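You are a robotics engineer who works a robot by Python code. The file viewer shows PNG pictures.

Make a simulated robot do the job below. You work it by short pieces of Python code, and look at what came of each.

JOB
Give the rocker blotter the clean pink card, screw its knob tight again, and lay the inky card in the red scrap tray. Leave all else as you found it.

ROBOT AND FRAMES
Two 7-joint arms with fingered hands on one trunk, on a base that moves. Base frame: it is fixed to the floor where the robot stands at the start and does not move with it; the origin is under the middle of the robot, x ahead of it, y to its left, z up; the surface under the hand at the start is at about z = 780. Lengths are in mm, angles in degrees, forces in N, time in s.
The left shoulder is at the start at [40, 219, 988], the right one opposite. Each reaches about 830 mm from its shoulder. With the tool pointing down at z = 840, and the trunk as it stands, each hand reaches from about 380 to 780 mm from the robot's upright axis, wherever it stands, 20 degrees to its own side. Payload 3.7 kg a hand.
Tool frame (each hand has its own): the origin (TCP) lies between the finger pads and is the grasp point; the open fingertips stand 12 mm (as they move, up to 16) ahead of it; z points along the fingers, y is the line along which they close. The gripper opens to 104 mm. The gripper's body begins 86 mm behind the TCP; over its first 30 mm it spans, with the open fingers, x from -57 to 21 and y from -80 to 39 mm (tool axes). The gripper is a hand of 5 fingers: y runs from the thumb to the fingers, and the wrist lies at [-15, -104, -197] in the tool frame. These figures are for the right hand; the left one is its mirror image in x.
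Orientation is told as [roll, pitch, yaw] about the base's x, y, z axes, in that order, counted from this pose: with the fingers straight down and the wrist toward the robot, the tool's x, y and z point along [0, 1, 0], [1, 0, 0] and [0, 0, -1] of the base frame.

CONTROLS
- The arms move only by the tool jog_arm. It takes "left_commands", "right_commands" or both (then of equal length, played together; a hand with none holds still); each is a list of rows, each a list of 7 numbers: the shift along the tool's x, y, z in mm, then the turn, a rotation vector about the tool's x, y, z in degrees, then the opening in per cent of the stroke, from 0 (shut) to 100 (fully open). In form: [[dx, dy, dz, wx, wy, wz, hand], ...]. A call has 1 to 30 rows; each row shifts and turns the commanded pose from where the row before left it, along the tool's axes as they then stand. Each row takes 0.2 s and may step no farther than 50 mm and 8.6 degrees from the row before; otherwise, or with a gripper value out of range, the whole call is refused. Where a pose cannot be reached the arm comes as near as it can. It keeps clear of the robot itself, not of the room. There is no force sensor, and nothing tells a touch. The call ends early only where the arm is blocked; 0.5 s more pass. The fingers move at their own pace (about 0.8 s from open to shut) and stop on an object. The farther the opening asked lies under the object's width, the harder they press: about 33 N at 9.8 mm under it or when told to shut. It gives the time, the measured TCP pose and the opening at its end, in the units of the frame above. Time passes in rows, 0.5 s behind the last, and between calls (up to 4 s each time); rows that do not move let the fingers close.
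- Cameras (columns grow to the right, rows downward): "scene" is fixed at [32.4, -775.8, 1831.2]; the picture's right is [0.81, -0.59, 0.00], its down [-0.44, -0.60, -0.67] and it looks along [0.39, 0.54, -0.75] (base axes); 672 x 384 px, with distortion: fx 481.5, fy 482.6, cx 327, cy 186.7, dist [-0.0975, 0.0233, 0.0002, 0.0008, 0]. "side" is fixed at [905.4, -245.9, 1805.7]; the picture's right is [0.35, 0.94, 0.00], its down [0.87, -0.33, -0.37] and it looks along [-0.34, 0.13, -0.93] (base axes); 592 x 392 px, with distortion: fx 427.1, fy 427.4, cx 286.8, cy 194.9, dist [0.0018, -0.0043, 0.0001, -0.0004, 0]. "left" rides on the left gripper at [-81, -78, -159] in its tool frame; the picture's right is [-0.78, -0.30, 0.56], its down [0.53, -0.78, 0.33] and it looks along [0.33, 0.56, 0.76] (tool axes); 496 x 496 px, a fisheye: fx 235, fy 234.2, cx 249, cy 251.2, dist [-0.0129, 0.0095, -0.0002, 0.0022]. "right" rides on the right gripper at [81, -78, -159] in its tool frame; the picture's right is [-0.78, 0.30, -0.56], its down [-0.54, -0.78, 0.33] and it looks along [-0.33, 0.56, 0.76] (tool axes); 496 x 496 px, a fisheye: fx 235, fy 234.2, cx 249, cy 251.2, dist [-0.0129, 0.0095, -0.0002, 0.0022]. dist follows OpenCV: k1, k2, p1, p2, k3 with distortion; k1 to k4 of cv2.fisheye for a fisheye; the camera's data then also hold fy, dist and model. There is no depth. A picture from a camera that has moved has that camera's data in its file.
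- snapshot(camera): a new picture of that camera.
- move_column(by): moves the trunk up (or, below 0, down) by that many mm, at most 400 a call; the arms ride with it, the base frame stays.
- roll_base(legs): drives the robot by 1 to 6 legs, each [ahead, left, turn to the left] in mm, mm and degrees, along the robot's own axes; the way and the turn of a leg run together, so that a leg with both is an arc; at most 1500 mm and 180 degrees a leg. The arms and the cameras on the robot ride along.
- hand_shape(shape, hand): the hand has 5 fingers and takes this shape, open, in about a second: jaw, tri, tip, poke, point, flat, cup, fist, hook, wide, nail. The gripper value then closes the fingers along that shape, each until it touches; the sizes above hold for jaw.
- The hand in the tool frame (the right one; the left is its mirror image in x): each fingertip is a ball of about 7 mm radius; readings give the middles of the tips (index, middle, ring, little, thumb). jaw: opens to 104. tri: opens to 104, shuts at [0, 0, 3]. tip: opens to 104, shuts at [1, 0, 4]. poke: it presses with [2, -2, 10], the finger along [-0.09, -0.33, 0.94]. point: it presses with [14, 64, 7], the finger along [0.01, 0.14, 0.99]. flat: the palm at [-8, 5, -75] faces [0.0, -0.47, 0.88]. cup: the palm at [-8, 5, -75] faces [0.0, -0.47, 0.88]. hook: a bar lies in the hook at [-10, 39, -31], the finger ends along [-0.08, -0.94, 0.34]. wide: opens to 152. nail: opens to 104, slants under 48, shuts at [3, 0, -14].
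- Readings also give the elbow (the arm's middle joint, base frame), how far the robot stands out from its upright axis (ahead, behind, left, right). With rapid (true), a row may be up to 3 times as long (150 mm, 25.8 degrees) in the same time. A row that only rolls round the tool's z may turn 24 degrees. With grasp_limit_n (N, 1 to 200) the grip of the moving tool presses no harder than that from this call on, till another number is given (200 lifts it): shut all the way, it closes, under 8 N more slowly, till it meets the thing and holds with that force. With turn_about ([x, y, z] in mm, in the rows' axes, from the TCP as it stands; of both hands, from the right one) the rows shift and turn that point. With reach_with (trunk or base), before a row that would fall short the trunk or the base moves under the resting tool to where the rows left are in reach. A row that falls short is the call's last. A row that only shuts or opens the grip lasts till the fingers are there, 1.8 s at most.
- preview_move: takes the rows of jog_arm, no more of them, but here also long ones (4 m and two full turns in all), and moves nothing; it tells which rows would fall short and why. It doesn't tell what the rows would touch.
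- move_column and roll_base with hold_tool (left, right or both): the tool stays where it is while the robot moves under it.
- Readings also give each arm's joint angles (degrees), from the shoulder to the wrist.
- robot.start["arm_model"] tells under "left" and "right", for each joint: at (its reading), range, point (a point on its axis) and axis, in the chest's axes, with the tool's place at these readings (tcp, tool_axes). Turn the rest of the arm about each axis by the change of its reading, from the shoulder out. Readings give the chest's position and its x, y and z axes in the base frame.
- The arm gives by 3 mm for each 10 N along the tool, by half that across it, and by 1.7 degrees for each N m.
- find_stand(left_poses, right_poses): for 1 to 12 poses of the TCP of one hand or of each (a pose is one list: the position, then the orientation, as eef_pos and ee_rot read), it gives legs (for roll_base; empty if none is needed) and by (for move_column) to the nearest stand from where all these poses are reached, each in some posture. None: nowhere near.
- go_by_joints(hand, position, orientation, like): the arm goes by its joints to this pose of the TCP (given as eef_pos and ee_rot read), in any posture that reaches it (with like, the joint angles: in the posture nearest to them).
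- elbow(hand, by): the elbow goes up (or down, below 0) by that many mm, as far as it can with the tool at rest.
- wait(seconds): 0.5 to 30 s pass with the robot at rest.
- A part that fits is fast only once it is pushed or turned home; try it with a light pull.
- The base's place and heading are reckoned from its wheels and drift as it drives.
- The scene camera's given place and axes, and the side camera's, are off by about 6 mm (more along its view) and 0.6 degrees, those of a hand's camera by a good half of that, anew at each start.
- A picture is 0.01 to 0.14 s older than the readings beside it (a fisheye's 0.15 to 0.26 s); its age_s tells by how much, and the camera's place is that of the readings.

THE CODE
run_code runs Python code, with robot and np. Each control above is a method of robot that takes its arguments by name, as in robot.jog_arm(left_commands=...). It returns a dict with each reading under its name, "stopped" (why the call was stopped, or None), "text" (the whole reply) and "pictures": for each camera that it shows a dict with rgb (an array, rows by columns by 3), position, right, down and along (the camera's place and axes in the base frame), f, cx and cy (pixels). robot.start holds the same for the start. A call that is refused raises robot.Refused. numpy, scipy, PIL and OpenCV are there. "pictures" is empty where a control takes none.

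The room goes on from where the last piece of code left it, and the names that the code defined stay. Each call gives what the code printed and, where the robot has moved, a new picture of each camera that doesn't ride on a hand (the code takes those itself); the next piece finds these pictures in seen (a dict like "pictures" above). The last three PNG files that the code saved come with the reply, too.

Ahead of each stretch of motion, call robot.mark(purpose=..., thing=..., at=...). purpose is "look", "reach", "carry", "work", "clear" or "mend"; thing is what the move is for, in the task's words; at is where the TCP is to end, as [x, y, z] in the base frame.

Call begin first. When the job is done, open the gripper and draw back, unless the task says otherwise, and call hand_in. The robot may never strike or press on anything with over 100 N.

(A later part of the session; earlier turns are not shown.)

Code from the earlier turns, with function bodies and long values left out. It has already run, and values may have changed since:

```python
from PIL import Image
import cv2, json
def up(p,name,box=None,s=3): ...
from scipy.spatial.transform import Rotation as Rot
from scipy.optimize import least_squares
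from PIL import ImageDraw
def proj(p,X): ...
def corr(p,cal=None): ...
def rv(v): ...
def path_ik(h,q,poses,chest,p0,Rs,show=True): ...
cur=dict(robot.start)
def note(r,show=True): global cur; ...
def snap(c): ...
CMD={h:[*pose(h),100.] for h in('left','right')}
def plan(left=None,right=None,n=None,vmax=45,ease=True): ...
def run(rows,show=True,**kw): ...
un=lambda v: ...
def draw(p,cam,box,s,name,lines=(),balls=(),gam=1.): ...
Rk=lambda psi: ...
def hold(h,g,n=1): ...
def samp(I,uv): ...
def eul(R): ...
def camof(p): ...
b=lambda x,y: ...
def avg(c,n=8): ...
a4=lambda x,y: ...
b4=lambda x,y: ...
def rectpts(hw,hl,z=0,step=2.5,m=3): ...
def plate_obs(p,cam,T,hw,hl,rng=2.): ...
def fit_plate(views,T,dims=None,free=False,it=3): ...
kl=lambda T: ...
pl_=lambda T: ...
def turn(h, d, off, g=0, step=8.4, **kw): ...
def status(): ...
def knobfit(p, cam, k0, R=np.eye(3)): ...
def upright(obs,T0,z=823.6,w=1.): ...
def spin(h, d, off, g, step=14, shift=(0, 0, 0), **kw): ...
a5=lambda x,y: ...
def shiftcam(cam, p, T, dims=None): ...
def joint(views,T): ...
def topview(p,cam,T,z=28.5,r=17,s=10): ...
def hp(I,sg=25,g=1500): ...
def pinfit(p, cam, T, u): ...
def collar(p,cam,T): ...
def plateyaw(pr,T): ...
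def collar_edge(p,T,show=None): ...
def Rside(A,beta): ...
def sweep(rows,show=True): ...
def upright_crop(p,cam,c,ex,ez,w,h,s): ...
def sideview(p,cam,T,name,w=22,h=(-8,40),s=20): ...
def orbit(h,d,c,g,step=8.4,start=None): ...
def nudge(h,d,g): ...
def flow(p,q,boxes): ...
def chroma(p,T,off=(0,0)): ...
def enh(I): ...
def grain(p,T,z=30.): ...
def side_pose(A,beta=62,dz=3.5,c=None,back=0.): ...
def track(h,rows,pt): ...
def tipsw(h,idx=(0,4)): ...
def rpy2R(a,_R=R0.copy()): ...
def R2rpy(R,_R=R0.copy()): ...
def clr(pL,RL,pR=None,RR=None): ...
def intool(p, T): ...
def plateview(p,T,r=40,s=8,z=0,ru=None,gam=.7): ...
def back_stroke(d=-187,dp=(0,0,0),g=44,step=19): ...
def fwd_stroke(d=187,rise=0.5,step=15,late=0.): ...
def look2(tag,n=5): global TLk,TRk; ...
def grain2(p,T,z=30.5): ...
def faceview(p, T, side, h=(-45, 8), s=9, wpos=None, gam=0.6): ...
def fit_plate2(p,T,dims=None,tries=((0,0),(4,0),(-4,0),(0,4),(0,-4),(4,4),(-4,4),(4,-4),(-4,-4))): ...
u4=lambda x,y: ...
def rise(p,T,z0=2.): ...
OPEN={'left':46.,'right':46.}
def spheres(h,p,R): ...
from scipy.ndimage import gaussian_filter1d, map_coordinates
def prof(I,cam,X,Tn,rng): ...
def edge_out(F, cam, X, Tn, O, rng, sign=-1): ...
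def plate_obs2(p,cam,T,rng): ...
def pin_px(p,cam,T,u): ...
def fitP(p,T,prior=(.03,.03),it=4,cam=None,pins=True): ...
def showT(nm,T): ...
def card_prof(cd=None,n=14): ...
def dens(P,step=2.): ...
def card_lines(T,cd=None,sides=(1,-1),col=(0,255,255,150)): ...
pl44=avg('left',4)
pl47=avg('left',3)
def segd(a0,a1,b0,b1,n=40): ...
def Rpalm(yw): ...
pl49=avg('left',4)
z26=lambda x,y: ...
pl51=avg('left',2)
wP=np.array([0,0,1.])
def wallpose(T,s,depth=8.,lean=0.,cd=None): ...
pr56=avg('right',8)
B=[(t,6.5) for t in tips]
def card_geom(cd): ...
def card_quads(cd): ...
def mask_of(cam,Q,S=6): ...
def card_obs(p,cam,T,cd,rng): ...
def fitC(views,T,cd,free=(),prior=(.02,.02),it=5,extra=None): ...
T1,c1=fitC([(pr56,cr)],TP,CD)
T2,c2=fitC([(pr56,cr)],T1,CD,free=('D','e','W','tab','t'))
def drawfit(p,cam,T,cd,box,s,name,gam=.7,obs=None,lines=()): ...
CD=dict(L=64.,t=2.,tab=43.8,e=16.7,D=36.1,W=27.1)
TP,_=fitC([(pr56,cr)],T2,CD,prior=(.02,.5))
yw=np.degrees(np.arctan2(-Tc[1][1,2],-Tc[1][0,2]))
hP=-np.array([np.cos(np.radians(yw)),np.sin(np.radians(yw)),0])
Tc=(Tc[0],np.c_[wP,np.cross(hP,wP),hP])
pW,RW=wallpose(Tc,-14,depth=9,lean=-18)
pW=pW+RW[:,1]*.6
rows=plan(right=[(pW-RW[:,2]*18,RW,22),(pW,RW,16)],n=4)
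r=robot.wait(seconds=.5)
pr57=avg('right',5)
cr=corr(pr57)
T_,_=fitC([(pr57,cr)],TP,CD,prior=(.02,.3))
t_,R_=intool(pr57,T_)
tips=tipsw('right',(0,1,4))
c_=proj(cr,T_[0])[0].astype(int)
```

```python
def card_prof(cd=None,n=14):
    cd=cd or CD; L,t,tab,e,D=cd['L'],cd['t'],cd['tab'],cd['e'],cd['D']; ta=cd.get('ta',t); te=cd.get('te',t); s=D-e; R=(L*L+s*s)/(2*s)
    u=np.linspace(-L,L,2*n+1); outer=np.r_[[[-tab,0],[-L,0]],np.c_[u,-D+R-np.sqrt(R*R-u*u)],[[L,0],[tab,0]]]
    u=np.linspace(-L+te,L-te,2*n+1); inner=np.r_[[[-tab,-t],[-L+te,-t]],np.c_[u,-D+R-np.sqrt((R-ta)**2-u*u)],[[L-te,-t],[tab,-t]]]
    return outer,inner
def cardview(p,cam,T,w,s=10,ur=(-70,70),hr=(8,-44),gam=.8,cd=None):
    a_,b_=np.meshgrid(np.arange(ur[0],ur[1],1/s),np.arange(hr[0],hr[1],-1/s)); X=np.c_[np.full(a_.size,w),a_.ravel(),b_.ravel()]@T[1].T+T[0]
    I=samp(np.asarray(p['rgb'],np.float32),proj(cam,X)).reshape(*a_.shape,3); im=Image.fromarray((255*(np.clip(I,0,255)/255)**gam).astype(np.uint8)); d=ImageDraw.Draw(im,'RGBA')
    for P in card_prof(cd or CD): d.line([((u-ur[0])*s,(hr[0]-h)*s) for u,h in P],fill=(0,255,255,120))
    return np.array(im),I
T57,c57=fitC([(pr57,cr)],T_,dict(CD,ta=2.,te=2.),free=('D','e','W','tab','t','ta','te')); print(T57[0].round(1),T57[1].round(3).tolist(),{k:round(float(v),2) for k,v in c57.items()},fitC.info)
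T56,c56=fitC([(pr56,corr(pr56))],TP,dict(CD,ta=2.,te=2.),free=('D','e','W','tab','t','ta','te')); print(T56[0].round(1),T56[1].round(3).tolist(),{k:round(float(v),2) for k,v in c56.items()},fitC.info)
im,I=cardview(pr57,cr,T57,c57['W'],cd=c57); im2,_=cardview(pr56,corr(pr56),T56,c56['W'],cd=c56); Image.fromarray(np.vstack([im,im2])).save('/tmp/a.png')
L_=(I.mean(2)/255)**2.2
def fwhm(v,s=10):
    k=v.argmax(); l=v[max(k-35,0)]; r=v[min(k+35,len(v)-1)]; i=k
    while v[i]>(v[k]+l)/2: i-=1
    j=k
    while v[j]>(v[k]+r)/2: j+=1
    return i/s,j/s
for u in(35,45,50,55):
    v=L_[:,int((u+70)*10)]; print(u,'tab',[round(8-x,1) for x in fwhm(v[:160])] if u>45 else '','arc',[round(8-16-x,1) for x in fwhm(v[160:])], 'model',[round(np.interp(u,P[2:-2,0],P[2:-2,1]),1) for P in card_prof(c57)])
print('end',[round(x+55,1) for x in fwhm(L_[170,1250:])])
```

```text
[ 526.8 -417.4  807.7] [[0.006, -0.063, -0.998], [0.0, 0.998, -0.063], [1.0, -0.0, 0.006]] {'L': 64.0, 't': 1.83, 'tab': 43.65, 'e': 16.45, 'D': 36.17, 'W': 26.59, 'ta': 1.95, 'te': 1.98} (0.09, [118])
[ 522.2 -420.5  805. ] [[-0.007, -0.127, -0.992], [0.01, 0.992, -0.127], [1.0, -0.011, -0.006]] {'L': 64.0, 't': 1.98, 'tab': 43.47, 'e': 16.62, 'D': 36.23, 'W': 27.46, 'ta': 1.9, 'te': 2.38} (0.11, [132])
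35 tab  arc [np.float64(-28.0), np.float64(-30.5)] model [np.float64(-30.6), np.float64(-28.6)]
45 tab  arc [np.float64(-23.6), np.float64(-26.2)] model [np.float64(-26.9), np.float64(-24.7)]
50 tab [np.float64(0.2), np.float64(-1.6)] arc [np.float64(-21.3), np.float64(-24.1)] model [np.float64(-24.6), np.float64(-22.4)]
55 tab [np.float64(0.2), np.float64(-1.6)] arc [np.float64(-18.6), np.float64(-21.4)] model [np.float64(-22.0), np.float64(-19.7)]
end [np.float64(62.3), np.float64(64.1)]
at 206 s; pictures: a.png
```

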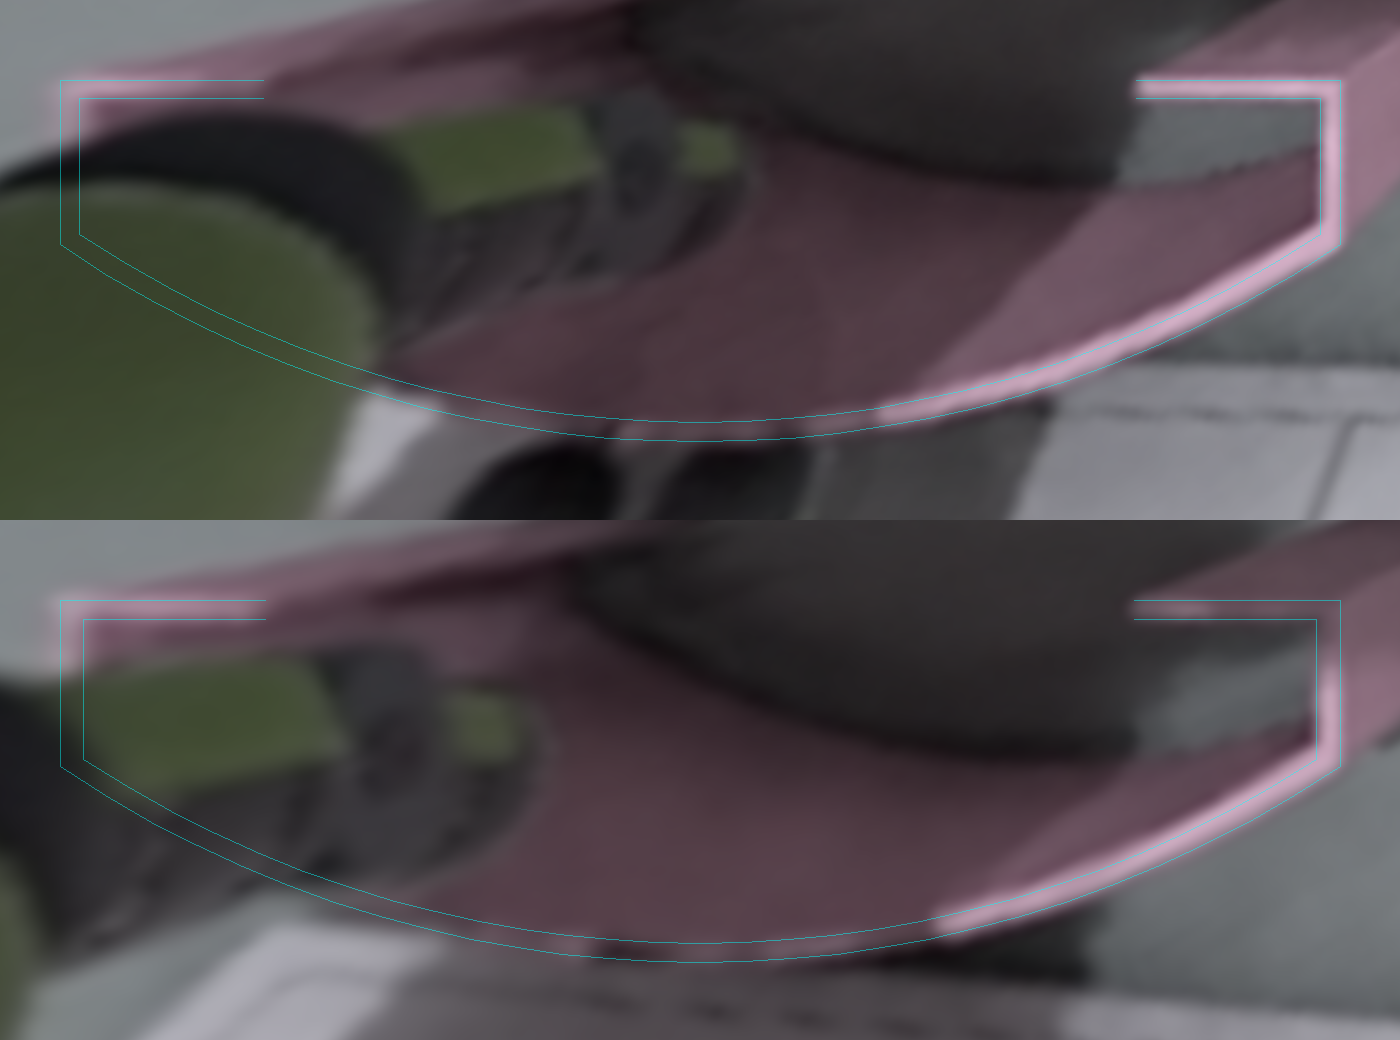

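```python
CD=dict(L=64.,t=1.9,tab=43.6,e=16.55,D=36.2,W=26.9,ta=2.1,te=2.)
run({'right':[[0,1.5,.5,0,0,2.5,12.]]+hold('right',0,1)+hold('right',0,2)},show=False,grasp_limit_n=15); status(); print(cur['right_opening'])
pr58=avg('right',5); cr=corr(pr58)
T58,_=fitC([(pr58,cr)],T57,CD,prior=(.02,.02)); t_,R_=intool(pr58,T58); print(T58[0].round(1),T58[1].round(3).tolist(),fitC.info)
print('tips in card frame',[(R_.T@(np.array(cur['right_fingertips'][i])-t_)).round(1).tolist() for i in(0,1,4)])
drawfit(pr58,cr,T58,CD,(c_[0]-85,c_[1]-85,c_[0]+85,c_[1]+45),7,'/tmp/b.png',obs=fitC.obs[0][2]);
```

```text
t 207.6 psi -95.1 Lerr [1.9 0.2 2.8] [-0.4 -0.1 -0.1] Rerr [2.2 0.7 1.8] [ 0.3 -0.   0.2]
    L [[-9.0, 31.4, 4.6], [8.4, 31.2, 3.7], [24.8, -4.1, -65.9], [0.4, -31.8, 3.1]] R [[9.4, 3.6, 3.9], [-10.0, 4.4, 4.8], [0.6, -7.3, 1.4]]
0.0
[ 524.4 -417.3  812. ] [[0.087, -0.057, -0.995], [-0.021, 0.998, -0.059], [0.996, 0.026, 0.085]] (0.11, [126])
tips in card frame [[13.6, -4.9, -39.8], [19.1, -23.5, -38.4], [17.7, -11.4, -27.8]]
at 208 s; pictures: scene, side, b.png
```

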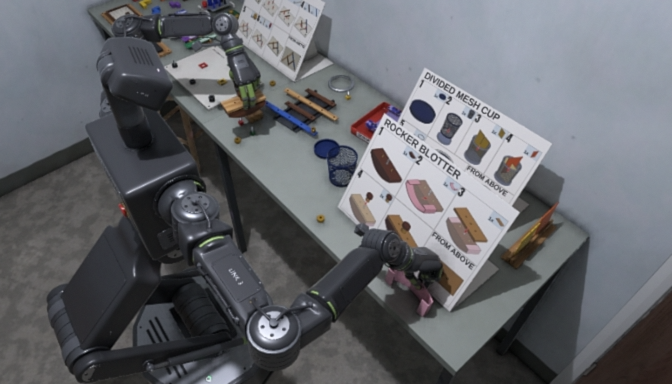

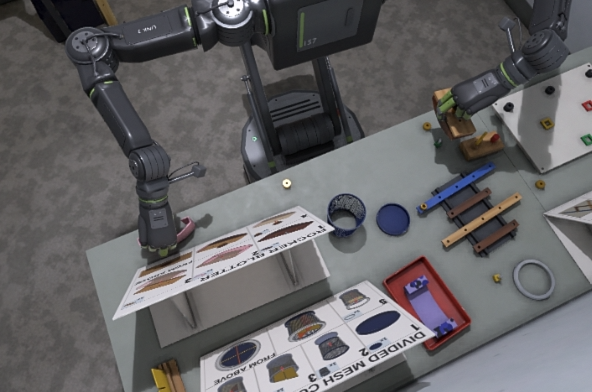

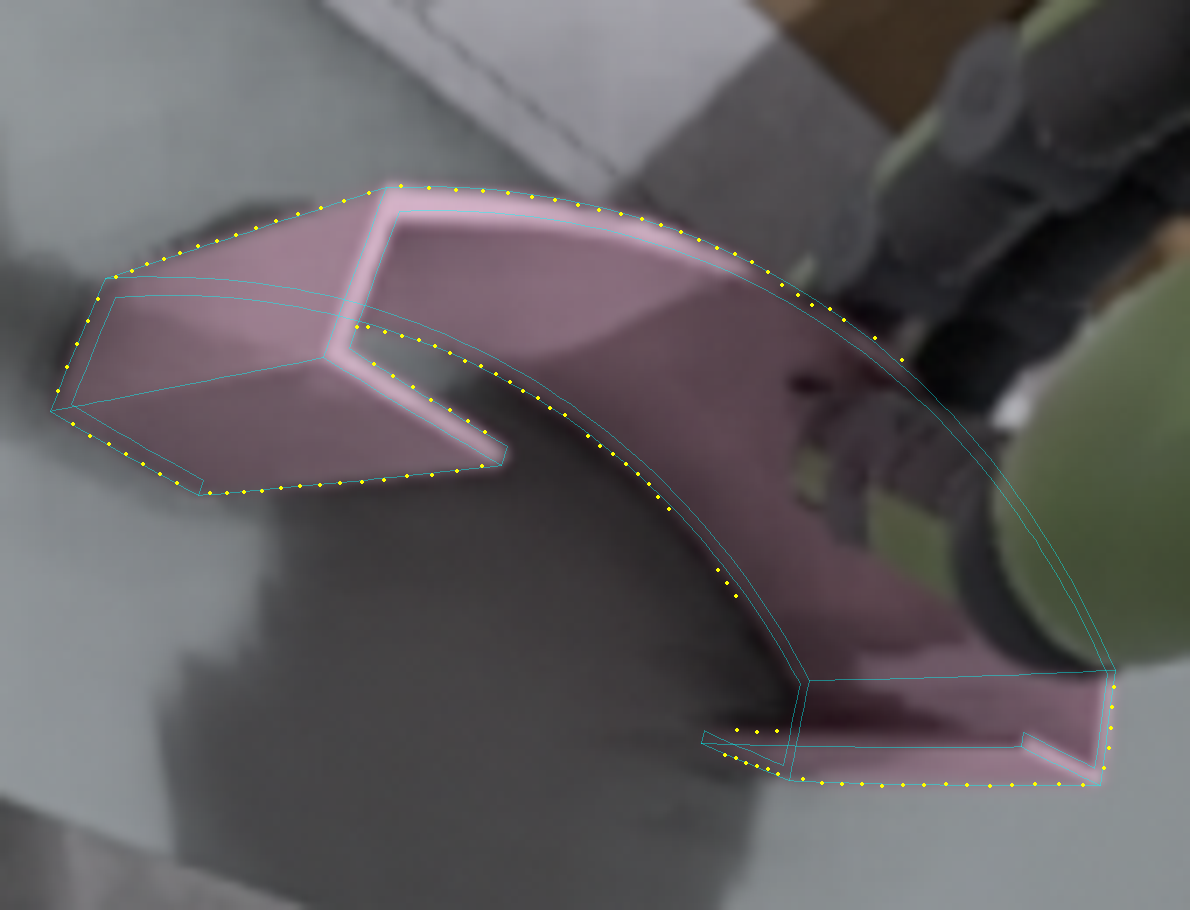

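```python
GC=intool(pr58,T58)   # card in right tool
pl58=avg('left',5); camof(pl58); Tg=(pl58['T'][0]+pl58['T'][1]@[-.7,-1,-4.],rv([0,0,-95])); TLk=fitP(pl58,Tg,prior=(.05,.05)); showT('L',TLk)
GP=intool(pl58,TLk); print(GP[0].round(1),np.round(eul(Rk(0)@GP[1]),1))
def tool_for(T,G): R=T[1]@G[1].T; return T[0]-R@G[0],R
TE=(np.array([535,255,920.]),rv([0,0,-105]))     # plate at the exchange
pEL,REL=tool_for(TE,GP); print(pEL,R2rpy(REL))
TCe=(TE[0]+TE[1]@[54+24,0,-11.],TE[1]); pER,RER=tool_for(TCe,GC); print(pER,R2rpy(RER))
p0r,R0r=CMD['right'][:2]
def slerp(Ra,Rb,f): return Ra@Rot.from_rotvec(Rot.from_matrix(Ra.T@Rb).as_rotvec()*f).as_matrix()
keys=[(p0r+[-3,2,25],R0r,0),(p0r+[-12,50,75],slerp(R0r,RER,.08),0),(np.array([540,-200,925.]),slerp(R0r,RER,.4),0),(np.array([545,-10,925.]),slerp(R0r,RER,.75),0),(pER+TE[1]@[35,0,5],RER,0),(pER,RER,0)]
chest=np.array(cur['chest position']); o=path_ik('right',np.array(cur['right_joint angles']),[(str(i),k[0],k[1]) for i,k in enumerate(keys)],chest,p0r,R0r)
rowsR=plan(right=keys,vmax=45)['right']; rowsL=hold('left',0,4)+plan(left=[(pEL,REL,0)],n=8)['left']; rowsL+=hold('left',0,len(rowsR)-len(rowsL))
rows={'left':rowsL,'right':rowsR}; OPEN.update(right=2); sweep(rows); r=robot.preview_move(right_commands=rowsR,left_commands=rowsL); print(len(rowsR),r['text'][:300])
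def board1_clear(X):
    # distance in front of board 1's face (only where the board is)
    X=np.atleast_2d(X); f=569+(-91-X[:,1])*19/418+(X[:,2]-785)*150/259; d=(f-X[:,0])*np.cos(np.radians(30)); side=np.maximum(X[:,1]+86,0)
    return np.where(side>0,np.hypot(np.maximum(d,0),side),d)
p_,R_=p0r.copy(),R0r.copy(); o_,i_=card_prof(CD); cp=np.array([[w,*q] for w in(-27,27) for q in o_])
for i,v in enumerate(rowsR):
    p_=p_+R_@np.array(v[:3]); R_=R_@rv(v[3:6]); X=(cp@GC[1].T+GC[0])@R_.T+p_; S=spheres('right',p_,R_)
    cup=min(np.hypot(max(np.hypot(c[0]-648,c[1]+7)-45,0),max(c[2]-869,0))-r for c,r in list(S.values())+[(x,0) for x in X])
    print(i,p_.round(0),'card low',X[:,2].min().round(0),'board',board1_clear(X).min().round(0),min((round(board1_clear(c)[0]-r),k) for k,(c,r) in S.items()),'cup',round(cup))
```

```text
L [520.6 321.3 926.7] [  0.8  -0.7 -95. ] (0.09, 73, 1)
[0.4 0.4 0.6] [ 0.8 -0.3  0.2]
[534.7 255.4 920.6] [  -0.8    0.3 -105.2]
[497.9 163.5 874.1] [ -60.7   82.3 -146.6]
0          [  79.   95.  -80.  110. -118.   58. -161.] err 0.0 0.0 worst 0.0 elb [ 164. -430. 1045.] wr [ 453. -376. 1043.]
1          [  85.   90.  -72.  112. -111.   79. -154.] err 0.0 0.0 worst 0.0 elb [ 194. -429. 1044.] wr [ 466. -338. 1106.]
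2          [  93.   67.  -74.  107.  -88.  104. -107.] err 0.0 0.0 worst 0.0 elb [ 314. -397. 1054.] wr [ 536. -230. 1147.]
3          [ 91.  53. -79. 103. -64.  85. -63.] err 0.0 0.0 worst 0.0 elb [ 380. -353. 1046.] wr [ 577. -142. 1103.]
4          [ 78.  48. -84. 121. -72.  48. -28.] err 0.0 0.0 worst 0.0 elb [ 396. -334.  993.] wr [500. -60. 997.]
5          [ 78.  41. -85. 118. -75.  47. -24.] err 0.0 0.0 worst 0.0 elb [ 420. -306.  989.] wr [509. -26. 992.]
closest hands (50.8, 18, 'idxpip', 'thumbip')
{('left', 'cam'): (1070, 10, [475.0, 361.0, 1092.0]), ('left', 'wrist'): (1070, 10, [577.0, 355.0, 1118.0]), ('left', 'palm'): (983, 11, [553.0, 260.0, 1025.0]), ('left', 'litmcp'): (978, 10, [572.0, 219.0, 990.0]), ('right', 'cam'): (937, 18, [603.0, 6.0, 959.0]), ('right', 'wrist'): (944, 18, [509.0, -26.0, 992.0]), ('right', 'palm'): (851, 18, [492.0, 59.0, 893.0]), ('right', 'litmcp'): (842, 18, [453.0, 88.0, 854.0])}
19 every row is in reach
left fingertips at the last pose, as now bent (base frame): [[519.0, 229.0, 919.0], [536.0, 224.0, 918.0], [562.0, 253.0, 988.0], [574.0, 252.0, 993.0], [544.0, 287.0, 920.0]]
right fingertips at the last pose, as now bent (base frame): [[508.0, 168.0, 870.0], [488.0, 167.0, 87
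0 [ 558. -427.  852.] card low 805.0 board 35.0 (26, 'idxpip') cup 288
1 [ 552. -402.  888.] card low 840.0 board 59.0 (46, 'idxpip') cup 289
2 [ 548. -368.  905.] card low 855.0 board 71.0 (55, 'idxpip') cup 256
3 [ 545. -335.  912.] card low 862.0 board 77.0 (58, 'idxpip') cup 222
4 [ 543. -300.  918.] card low 868.0 board 81.0 (60, 'idxpip') cup 189
5 [ 541. -265.  922.] card low 873.0 board 83.0 (60, 'idxpip') cup 159
6 [ 540. -230.  924.] card low 878.0 board 83.0 (60, 'idxpip') cup 131
7 [ 540. -196.  925.] card low 882.0 board 80.0 (57, 'idxmcp') cup 108
8 [ 541. -162.  925.] card low 886.0 board 75.0 (53, 'idxmcp') cup 90
9 [ 542. -129.  925.] card low 890.0 board 74.0 (49, 'idxmcp') cup 76
10 [543. -96. 925.] card low 895.0 board 70.0 (46, 'idxmcp') cup 66
11 [544. -63. 925.] card low 901.0 board 74.0 (44, 'idxmcp') cup 61
12 [545. -30. 925.] card low 906.0 board 86.0 (42, 'idxmcp') cup 51
13 [543.   4. 924.] card low 910.0 board 106.0 (42, 'cam') cup 42
14 [529.  37. 915.] card low 905.0 board 130.0 (43, 'cam') cup 43
15 [509.  70. 900.] card low 894.0 board 154.0 (50, 'cam') cup 59
16 [493. 105. 886.] card low 883.0 board 180.0 (59, 'cam') cup 76
17 [491. 143. 877.] card low 876.0 board 209.0 (73, 'cam') cup 71
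18 [498. 164. 874.] card low 873.0 board 227.0 (85, 'cam') cup 68
at 208 s; pictures: scene, side
```

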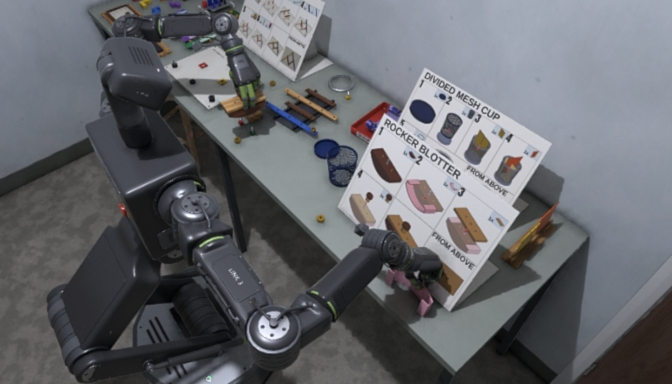

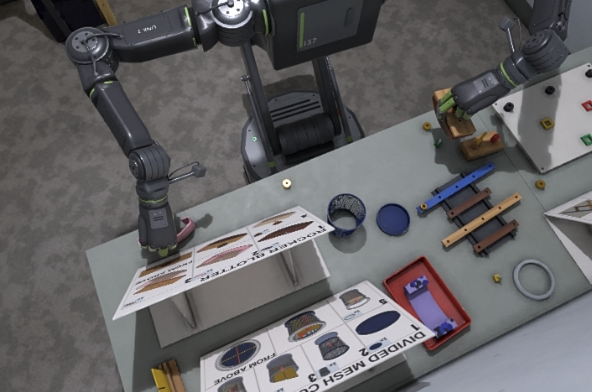

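```python
ims=[]
for nm,p in[('44',pl44),('47',pl47),('49',pl49),('51',pl51),('58',pl58)]:
    camof(p); Tg=(p['T'][0]+p['T'][1]@[-.7,-1,-2.],rv([0,0,R2rpy(p['T'][1])[2]])); T_=fitP(p,Tg,prior=(.03,.03)); g=intool(p,T_); print(nm,g[0].round(1),np.round(eul(Rk(0)@g[1]),1),fitP.info)
    ims.append(np.array(draw(p,corr(p),(205,225,355,350),4,None,lines=pl_(T_),gam=.6)))
Image.fromarray(np.vstack([np.hstack(ims[1:3]),np.hstack(ims[3:5])])).save('/tmp/a.png')
```

```text
44 [-0.7 -1.  -4.1] [0.1 2.4 0. ] (0.11, 70, 1)
47 [ 0.   0.1 -2.1] [-0.8  1.4 -0.4] (0.09, 72, 1)
49 [ 0.6  0.4 -0.5] [-0.3  0.3  0.8] (0.1, 74, 1)
51 [ 0.1  0.2 -1.1] [-2.4  0.5  0.2] (0.1, 72, 1)
58 [0.4 0.4 0.7] [ 0.8 -0.4  0.2] (0.09, 73, 1)
at 208 s; pictures: a.png
```

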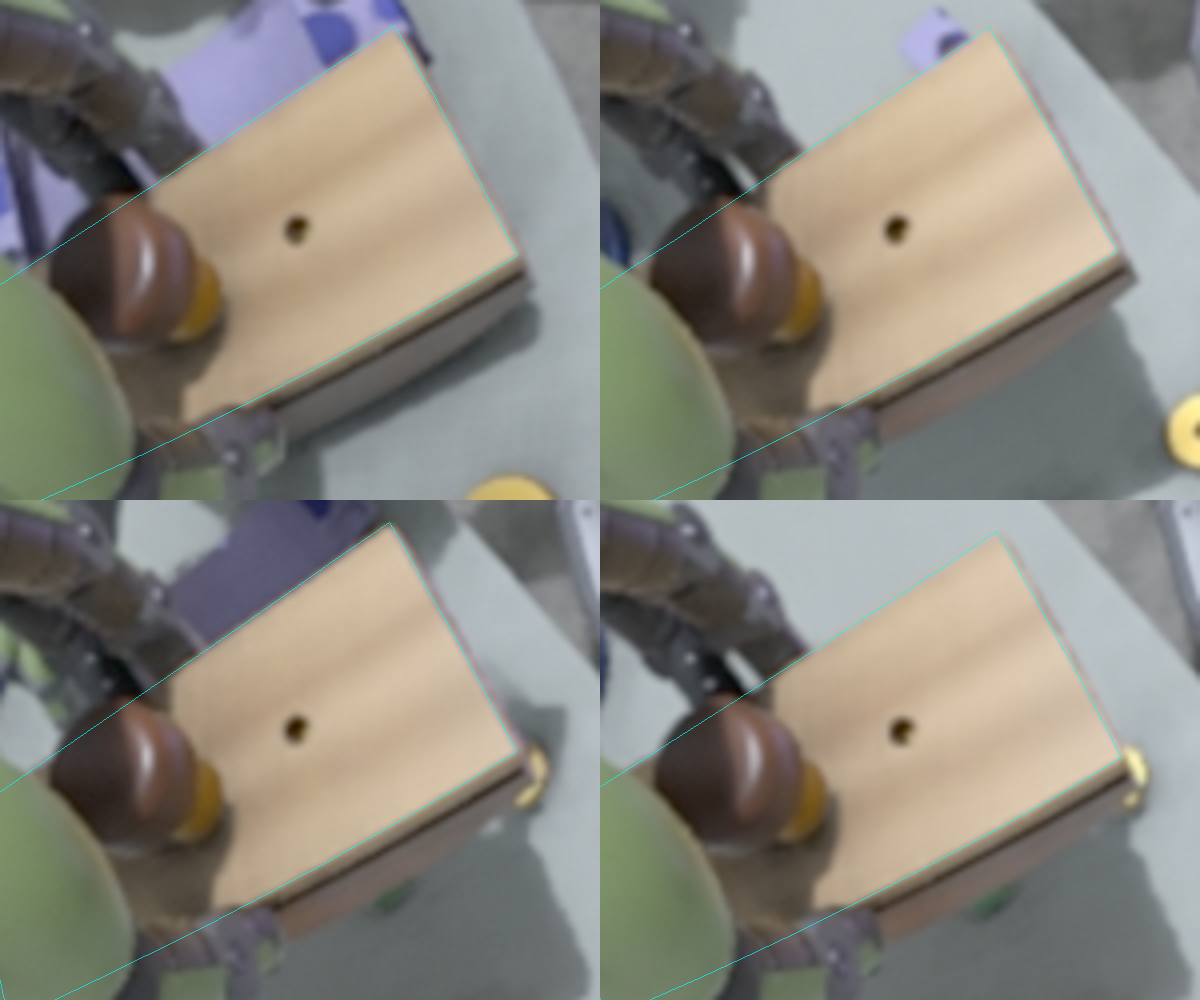

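```python
import inspect
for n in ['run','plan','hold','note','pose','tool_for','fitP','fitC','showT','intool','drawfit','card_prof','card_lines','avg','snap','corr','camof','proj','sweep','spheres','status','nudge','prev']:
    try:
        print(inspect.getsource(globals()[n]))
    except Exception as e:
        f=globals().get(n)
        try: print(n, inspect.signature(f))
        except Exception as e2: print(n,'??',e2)
print(type(rows), rows.keys() if isinstance(rows,dict) else len(rows))
print(np.round(GP,3)); print(np.round(GC,3)); print(np.round(TE,3)); print(np.round(TCe,3))
print(pEL,R2rpy(REL),pER,R2rpy(RER))
```

```text
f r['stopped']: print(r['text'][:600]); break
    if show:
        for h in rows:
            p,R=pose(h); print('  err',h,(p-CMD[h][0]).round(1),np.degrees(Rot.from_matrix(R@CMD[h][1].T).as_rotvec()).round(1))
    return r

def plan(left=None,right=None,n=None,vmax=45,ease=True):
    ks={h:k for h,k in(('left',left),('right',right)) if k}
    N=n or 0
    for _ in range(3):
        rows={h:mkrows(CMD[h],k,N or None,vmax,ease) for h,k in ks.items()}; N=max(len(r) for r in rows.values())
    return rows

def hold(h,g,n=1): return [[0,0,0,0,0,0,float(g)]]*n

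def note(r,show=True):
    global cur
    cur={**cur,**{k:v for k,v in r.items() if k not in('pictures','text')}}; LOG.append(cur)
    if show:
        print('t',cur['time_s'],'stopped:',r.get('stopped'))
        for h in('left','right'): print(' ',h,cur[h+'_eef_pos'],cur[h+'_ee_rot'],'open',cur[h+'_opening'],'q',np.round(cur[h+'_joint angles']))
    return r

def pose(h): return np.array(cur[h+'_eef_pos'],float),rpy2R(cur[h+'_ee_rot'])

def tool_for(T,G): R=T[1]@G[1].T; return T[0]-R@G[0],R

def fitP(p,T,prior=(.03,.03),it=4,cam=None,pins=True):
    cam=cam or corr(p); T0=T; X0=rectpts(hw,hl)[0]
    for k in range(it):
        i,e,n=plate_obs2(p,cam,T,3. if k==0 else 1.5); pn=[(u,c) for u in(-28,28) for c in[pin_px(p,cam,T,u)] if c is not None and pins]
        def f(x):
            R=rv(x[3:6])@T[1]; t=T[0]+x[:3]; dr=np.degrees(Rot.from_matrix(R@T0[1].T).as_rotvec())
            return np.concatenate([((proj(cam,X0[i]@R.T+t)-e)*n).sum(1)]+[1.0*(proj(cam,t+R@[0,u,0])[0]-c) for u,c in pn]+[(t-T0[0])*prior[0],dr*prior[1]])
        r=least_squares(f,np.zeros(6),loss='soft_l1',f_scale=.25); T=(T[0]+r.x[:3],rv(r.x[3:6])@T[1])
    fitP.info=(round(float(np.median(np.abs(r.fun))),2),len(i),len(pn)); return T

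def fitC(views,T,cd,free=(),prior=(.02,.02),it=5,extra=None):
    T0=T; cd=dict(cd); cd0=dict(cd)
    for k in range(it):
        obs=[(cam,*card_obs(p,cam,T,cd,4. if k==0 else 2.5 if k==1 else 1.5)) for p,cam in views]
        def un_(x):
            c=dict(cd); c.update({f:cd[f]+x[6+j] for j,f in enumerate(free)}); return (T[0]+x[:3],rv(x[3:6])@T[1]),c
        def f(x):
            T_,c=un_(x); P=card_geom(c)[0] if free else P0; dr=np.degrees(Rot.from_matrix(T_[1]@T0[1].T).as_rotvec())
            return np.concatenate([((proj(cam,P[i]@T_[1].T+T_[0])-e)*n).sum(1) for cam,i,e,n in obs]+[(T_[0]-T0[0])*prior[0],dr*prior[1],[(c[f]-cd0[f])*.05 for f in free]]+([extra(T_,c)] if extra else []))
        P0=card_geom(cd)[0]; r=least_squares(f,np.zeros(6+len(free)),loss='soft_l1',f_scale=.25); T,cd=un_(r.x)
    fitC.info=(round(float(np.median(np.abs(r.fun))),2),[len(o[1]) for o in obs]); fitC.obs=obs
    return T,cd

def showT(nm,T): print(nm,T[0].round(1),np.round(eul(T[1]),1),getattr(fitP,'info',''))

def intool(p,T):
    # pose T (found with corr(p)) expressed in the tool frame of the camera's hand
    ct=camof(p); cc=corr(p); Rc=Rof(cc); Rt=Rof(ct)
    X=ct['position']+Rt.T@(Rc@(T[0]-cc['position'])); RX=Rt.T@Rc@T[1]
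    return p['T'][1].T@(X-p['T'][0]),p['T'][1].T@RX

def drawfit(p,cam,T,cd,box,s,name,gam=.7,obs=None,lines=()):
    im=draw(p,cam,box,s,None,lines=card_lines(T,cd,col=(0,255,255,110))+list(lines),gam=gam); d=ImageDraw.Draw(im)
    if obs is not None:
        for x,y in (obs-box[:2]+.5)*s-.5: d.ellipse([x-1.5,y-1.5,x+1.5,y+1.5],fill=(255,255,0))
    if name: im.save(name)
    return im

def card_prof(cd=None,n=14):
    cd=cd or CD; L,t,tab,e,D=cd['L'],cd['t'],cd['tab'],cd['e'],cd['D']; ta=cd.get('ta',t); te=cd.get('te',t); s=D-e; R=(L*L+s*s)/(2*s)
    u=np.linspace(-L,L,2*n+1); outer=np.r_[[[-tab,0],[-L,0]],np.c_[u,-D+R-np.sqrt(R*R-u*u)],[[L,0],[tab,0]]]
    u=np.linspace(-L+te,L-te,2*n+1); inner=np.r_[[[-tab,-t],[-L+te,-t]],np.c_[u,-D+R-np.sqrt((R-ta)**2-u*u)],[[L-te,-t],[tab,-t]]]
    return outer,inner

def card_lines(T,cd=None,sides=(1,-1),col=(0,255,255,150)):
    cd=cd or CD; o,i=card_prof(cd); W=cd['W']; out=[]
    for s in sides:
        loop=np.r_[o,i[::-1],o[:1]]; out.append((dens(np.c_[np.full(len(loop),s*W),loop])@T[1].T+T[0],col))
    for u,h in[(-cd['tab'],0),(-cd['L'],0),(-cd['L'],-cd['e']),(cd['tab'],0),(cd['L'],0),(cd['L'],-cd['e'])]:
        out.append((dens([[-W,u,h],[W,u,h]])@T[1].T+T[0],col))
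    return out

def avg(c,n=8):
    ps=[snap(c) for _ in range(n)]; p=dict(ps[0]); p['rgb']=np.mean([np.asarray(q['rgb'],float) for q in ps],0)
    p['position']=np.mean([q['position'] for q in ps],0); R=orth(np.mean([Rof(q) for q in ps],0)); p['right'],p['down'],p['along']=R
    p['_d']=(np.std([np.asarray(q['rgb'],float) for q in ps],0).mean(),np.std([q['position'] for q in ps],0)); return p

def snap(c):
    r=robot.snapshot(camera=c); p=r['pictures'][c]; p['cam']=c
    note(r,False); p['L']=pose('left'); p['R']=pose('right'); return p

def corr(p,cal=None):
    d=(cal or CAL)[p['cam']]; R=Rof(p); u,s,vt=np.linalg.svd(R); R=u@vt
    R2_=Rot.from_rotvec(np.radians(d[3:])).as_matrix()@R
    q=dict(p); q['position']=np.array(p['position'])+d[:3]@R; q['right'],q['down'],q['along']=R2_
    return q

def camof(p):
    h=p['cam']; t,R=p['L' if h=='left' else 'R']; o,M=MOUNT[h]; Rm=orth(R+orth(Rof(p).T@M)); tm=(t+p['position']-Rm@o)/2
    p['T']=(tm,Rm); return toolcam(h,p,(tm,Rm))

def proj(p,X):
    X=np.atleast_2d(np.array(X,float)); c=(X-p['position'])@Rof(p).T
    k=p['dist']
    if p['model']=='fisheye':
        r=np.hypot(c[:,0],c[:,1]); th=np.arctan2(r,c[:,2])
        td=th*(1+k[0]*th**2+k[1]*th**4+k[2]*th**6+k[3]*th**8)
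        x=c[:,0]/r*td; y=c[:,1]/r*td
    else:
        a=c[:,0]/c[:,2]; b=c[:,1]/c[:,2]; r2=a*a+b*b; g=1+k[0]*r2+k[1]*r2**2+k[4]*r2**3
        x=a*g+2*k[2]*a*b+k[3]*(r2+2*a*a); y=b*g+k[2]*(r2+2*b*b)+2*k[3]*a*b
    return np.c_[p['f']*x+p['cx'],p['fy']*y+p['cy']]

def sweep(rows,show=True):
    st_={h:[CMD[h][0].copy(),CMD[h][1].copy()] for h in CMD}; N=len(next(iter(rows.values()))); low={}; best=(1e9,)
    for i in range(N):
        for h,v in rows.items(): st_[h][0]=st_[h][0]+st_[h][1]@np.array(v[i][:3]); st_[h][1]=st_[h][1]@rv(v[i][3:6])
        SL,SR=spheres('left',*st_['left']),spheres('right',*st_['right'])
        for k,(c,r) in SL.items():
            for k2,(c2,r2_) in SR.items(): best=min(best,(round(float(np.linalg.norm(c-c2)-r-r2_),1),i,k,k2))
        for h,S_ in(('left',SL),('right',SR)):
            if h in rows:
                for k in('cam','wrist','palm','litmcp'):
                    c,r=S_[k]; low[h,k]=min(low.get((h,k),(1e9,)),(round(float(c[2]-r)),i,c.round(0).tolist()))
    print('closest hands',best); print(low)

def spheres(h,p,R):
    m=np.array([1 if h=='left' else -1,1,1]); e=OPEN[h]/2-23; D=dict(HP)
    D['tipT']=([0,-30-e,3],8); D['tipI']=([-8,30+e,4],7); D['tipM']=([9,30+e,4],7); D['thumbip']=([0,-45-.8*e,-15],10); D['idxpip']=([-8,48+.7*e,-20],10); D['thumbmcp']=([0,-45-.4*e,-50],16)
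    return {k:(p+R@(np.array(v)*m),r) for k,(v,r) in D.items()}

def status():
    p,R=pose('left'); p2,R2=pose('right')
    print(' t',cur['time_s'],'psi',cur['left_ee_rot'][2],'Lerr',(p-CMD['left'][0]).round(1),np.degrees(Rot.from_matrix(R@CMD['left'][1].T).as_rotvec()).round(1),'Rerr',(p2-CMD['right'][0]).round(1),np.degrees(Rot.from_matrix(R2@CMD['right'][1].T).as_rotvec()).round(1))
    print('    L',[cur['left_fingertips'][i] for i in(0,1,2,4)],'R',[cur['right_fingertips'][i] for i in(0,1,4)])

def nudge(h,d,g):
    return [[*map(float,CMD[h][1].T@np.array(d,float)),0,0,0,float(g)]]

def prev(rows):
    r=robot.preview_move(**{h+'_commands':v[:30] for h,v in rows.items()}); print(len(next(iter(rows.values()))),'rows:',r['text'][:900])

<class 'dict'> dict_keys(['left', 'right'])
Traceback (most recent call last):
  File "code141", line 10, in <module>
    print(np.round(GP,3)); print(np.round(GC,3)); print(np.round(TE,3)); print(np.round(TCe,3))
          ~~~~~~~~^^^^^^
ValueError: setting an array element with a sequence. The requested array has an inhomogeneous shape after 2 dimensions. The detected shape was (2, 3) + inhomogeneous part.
at 208 s; pictures: none, as the robot has not moved
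```

```python
for nm,T in(('GP',GP),('GC',GC),('TE',TE),('TCe',TCe)): print(nm,T[0].round(2)); print(T[1].round(3))
print(pEL,R2rpy(REL),pER,R2rpy(RER))
print(np.round(rows['left'],1)); print(np.round(rows['right'],1))
print({h:(CMD[h][0].round(1),np.round(R2rpy(CMD[h][1]),1),CMD[h][2]) for h in CMD})
```

```text
GP [0.4 0.4 0.6]
[[ 0.  1. -0.]
 [ 1. -0. -0.]
 [-0. -0. -1.]]
GC [ 13.8 -37.7  12.5]
[[-0.3  0.9 -0.1]
 [ 0.1 -0.1 -1. ]
 [-0.9 -0.3 -0.1]]
TE [535. 255. 920.]
[[-0.3  1.   0. ]
 [-1.  -0.3 -0. ]
 [-0.   0.   1. ]]
TCe [514.8 179.7 909. ]
[[-0.3  1.   0. ]
 [-1.  -0.3 -0. ]
 [-0.   0.   1. ]]
[534.7 255.4 920.6] [  -0.8    0.3 -105.2] [497.9 163.5 874.1] [ -60.7   82.3 -146.6]
[[ 0.   0.   0.   0.   0.   0.   0. ]
 [ 0.   0.   0.   0.   0.   0.   0. ]
 [ 0.   0.   0.   0.   0.   0.   0. ]
 [ 0.   0.   0.   0.   0.   0.   0. ]
 [ 1.7  5.5  0.4  0.  -0.1  0.9  0. ]
 [ 3.   9.1  0.6  0.1 -0.1  1.4  0. ]
 [ 3.3  9.   0.6  0.1 -0.1  1.4  0. ]
 [ 3.5  9.   0.6  0.1 -0.1  1.4  0. ]
 [ 3.7  8.9  0.6  0.1 -0.1  1.4  0. ]
 [ 3.9  8.8  0.6  0.1 -0.1  1.4  0. ]
 [ 4.1  8.7  0.5  0.1 -0.1  1.4  0. ]
 [ 2.2  4.3  0.3  0.  -0.1  0.7  0. ]
 [ 0.   0.   0.   0.   0.   0.   0. ]
 [ 0.   0.   0.   0.   0.   0.   0. ]
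 [ 0.   0.   0.   0.   0.   0.   0. ]
 [ 0.   0.   0.   0.   0.   0.   0. ]
 [ 0.   0.   0.   0.   0.   0.   0. ]
 [ 0.   0.   0.   0.   0.   0.   0. ]
 [ 0.   0.   0.   0.   0.   0.   0. ]]
[[ -6.   -2.8 -24.6   0.    0.    0.    0. ]
 [ 12.5  -6.5 -42.4   4.2   3.4   3.    0. ]
 [ 28.3  -8.3 -24.1   4.6   3.8   3.3   0. ]
 [ 30.1  -9.3 -12.5   5.3   4.3   3.7   0. ]
 [ 32.  -12.   -7.7   5.3   4.3   3.7   0. ]
 [ 32.5 -13.9  -2.6   5.3   4.3   3.7   0. ]
 [ 31.8 -14.9   2.6   5.3   4.3   3.7   0. ]
 [ 30.  -14.8   7.4   5.3   4.3   3.7   0. ]
 [ 28.1 -14.5  11.    5.3   4.3   3.7   0. ]
 [ 26.2 -14.6  14.    5.3   4.3   3.7   0. ]
 [ 24.2 -14.6  17.1   5.3   4.3   3.7   0. ]
 [ 21.8 -14.4  20.3   5.3   4.3   3.7   0. ]
 [ 19.  -14.   23.5   5.3   4.3   3.7   0. ]
 [ 14.3 -12.7  27.7   5.3   4.3   3.7   0. ]
 [ -0.8  -5.5  36.7   5.3   4.3   3.7   0. ]
 [ -9.7   2.4  40.4   5.3   4.3   3.7   0. ]
 [ -8.5   6.3  39.6   5.3   4.3   3.7   0. ]
 [  3.3   4.   38.4   3.6   2.9   2.5   0. ]
 [  8.7   0.4  20.3   0.    0.    0.    0. ]]
{'left': (array([520., 322., 925.]), array([  0.,   0., -95.]), 0.0), 'right': (array([ 561.2, -428.9,  826.8]), array([-18. ,  -0.8,  -2.1]), 0.0)}
at 208 s; pictures: none, as the robot has not moved
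```

```python
ps=snap('scene'); pd=snap('side'); pr=snap('right'); pl=snap('left')
up(ps,'a.png',None,2); up(pd,'b.png',None,2)
Image.fromarray(np.hstack([np.asarray(pl['rgb']),np.asarray(pr['rgb'])]).astype(np.uint8)).resize((1984,992),Image.BICUBIC).save('c.png')
print(cur['time_s']); status()
```

```text
207.6
 t 207.6 psi -95.1 Lerr [1.9 0.2 2.8] [-0.4 -0.1 -0.1] Rerr [2.2 0.7 1.8] [ 0.3 -0.   0.2]
    L [[-9.0, 31.4, 4.6], [8.4, 31.2, 3.7], [24.8, -4.1, -65.9], [0.4, -31.8, 3.1]] R [[9.4, 3.6, 3.9], [-10.0, 4.4, 4.8], [0.6, -7.3, 1.4]]
at 208 s; pictures: a.png, b.png, c.png
```

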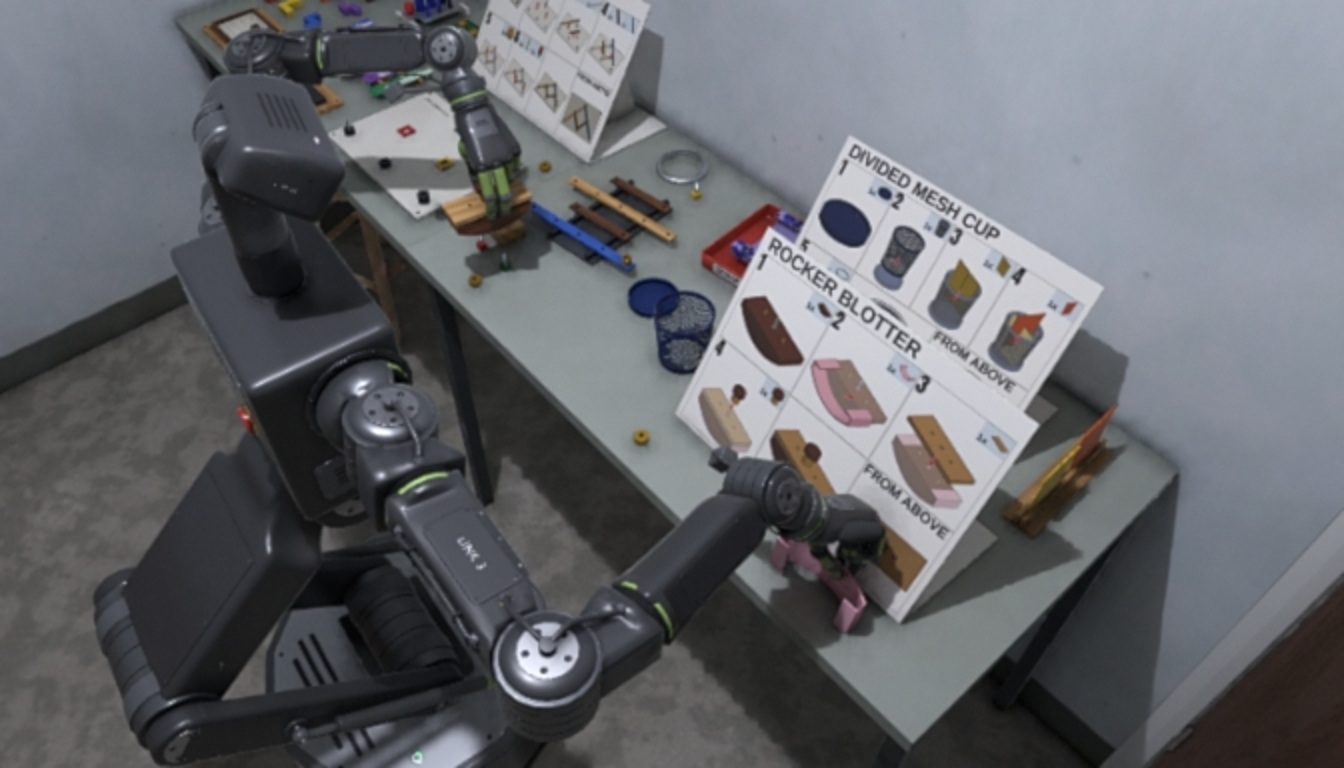

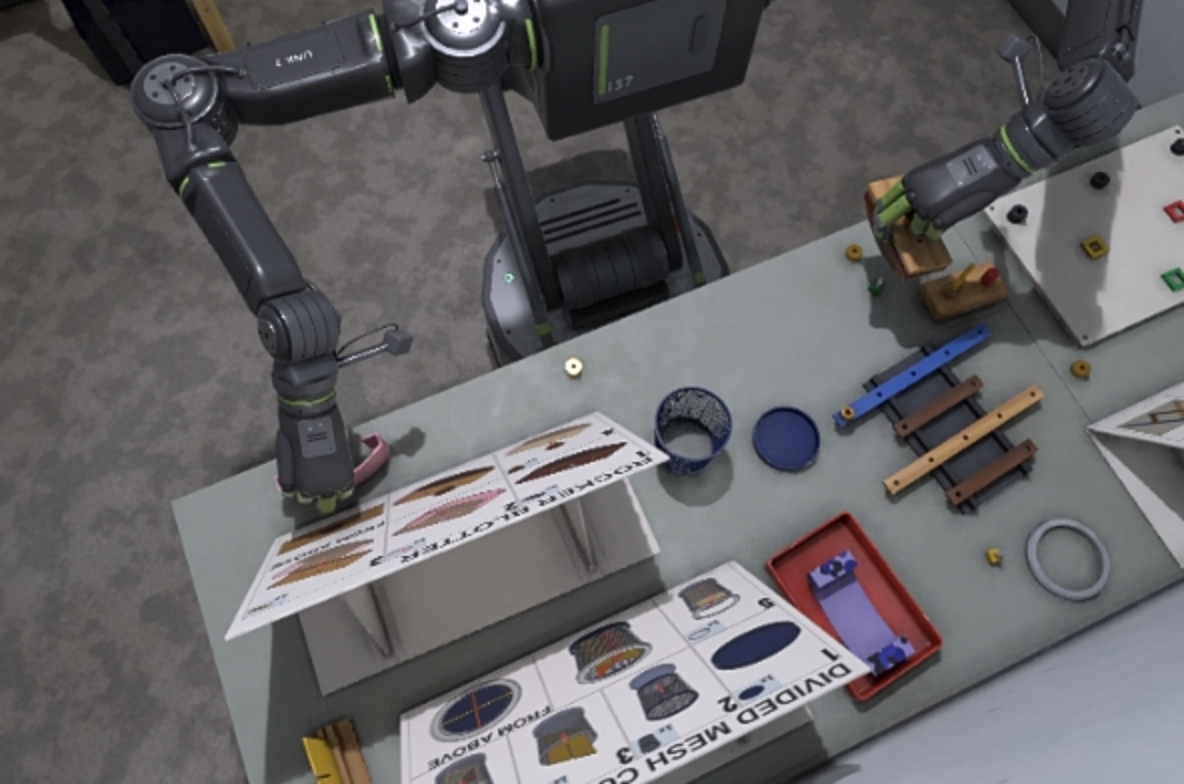

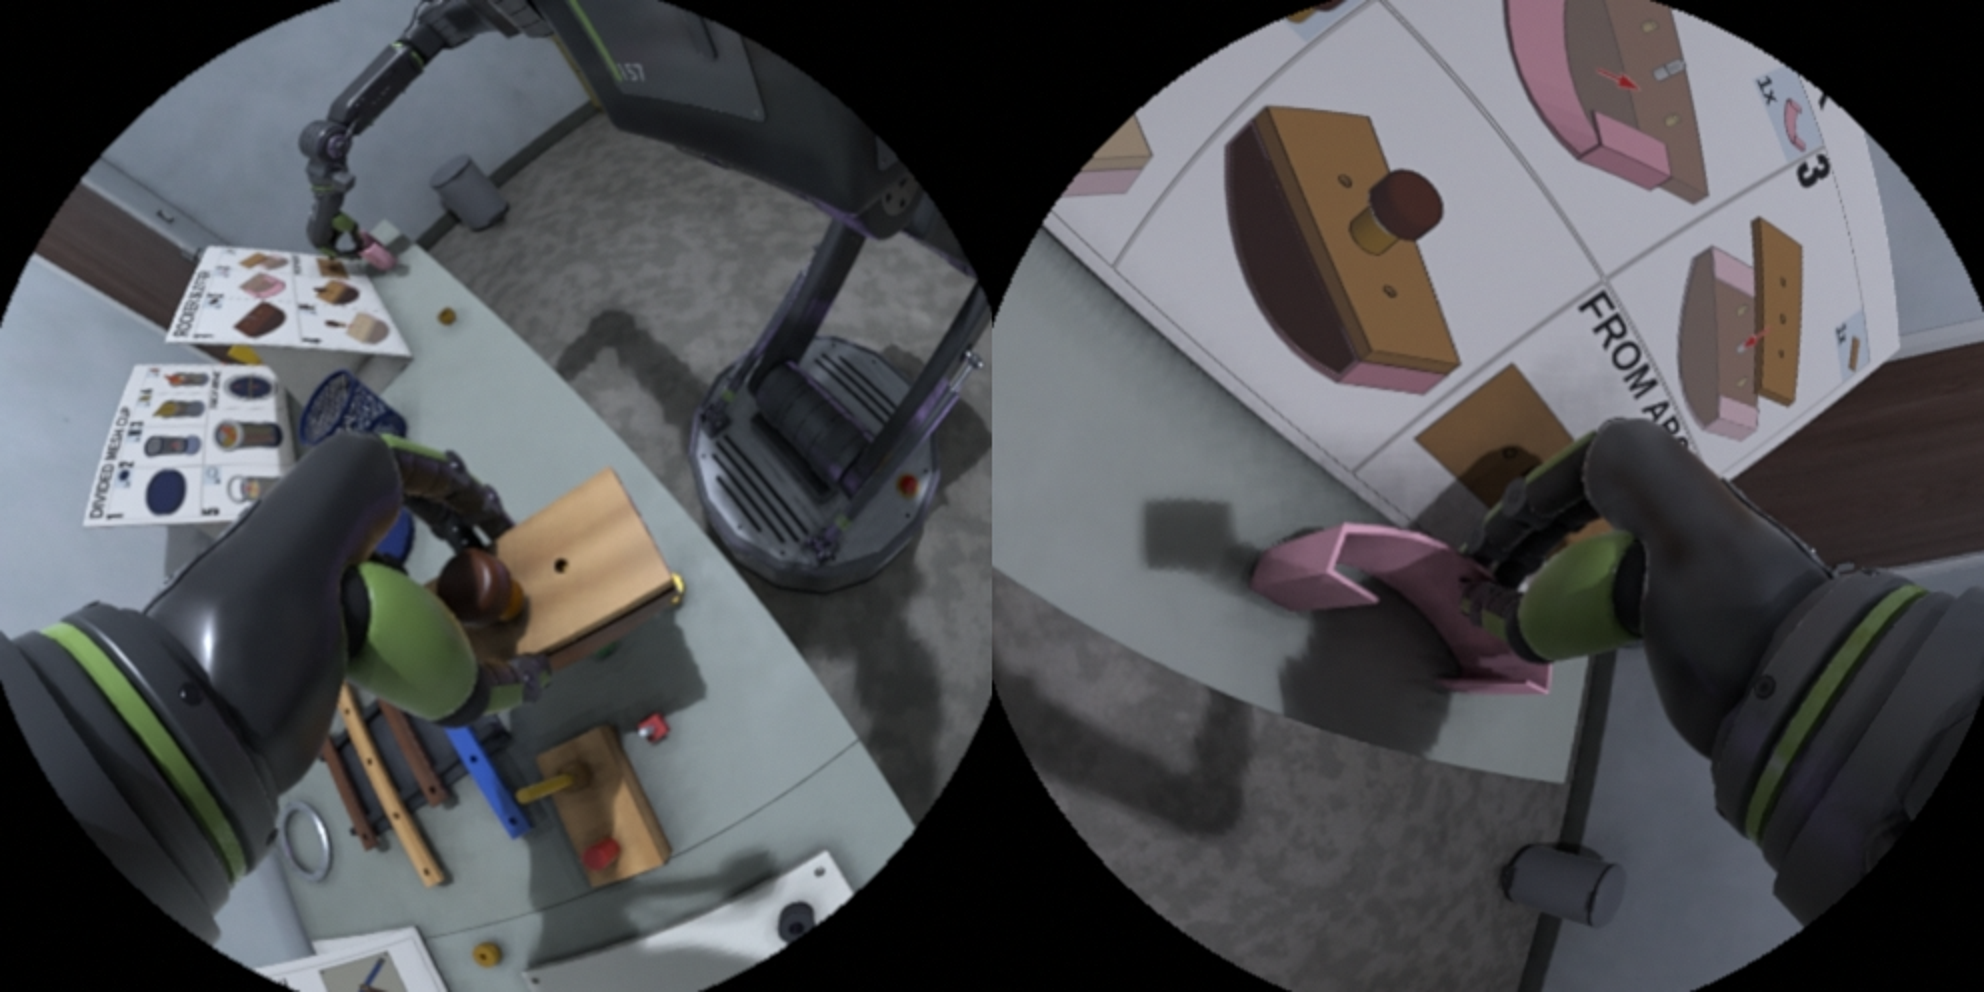

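```python
robot.mark(purpose='carry',thing='clean pink card',at=[float(x) for x in pER])
r=run(rows); status()
pr=avg('right',6); pl=avg('left',6)
Image.fromarray(np.hstack([np.asarray(pl['rgb']),np.asarray(pr['rgb'])]).astype(np.uint8)).resize((1984,992),Image.BICUBIC).save('c.png')
print(cur['time_s'],pr['_d'],pl['_d'])
```

```text
t 212.6 stopped: None
  left [535.1, 256.5, 922.7] [-0.9, 0.1, -105.3] open 44.5 q [ 111.   52. -104.  103.  136.  -70.  -61.]
  right [499.2, 161.8, 874.6] [-60.8, 82.1, -146.8] open 0.0 q [ 75.  41. -82. 118. -77.  49. -24.]
  err left [0.4 1.1 2.1] [-0.2  0.1 -0.1]
  err right [ 1.3 -1.7  0.5] [-0.1  0.2 -0.1]
 t 212.6 psi -105.3 Lerr [0.4 1.1 2.1] [-0.2  0.1 -0.1] Rerr [ 1.3 -1.7  0.5] [-0.1  0.2 -0.1]
    L [[-8.2, 30.4, 3.3], [8.4, 31.2, 3.7], [24.8, -4.1, -65.9], [-0.8, -31.7, 2.5]] R [[8.1, 4.1, 3.9], [-7.9, 4.0, 3.2], [0.6, -7.3, 1.4]]
212.6 (np.float64(4.212797260272247), array([0., 0., 0.])) (np.float64(3.3872026873587924), array([0., 0., 0.]))
at 213 s; pictures: scene, side, c.png
```

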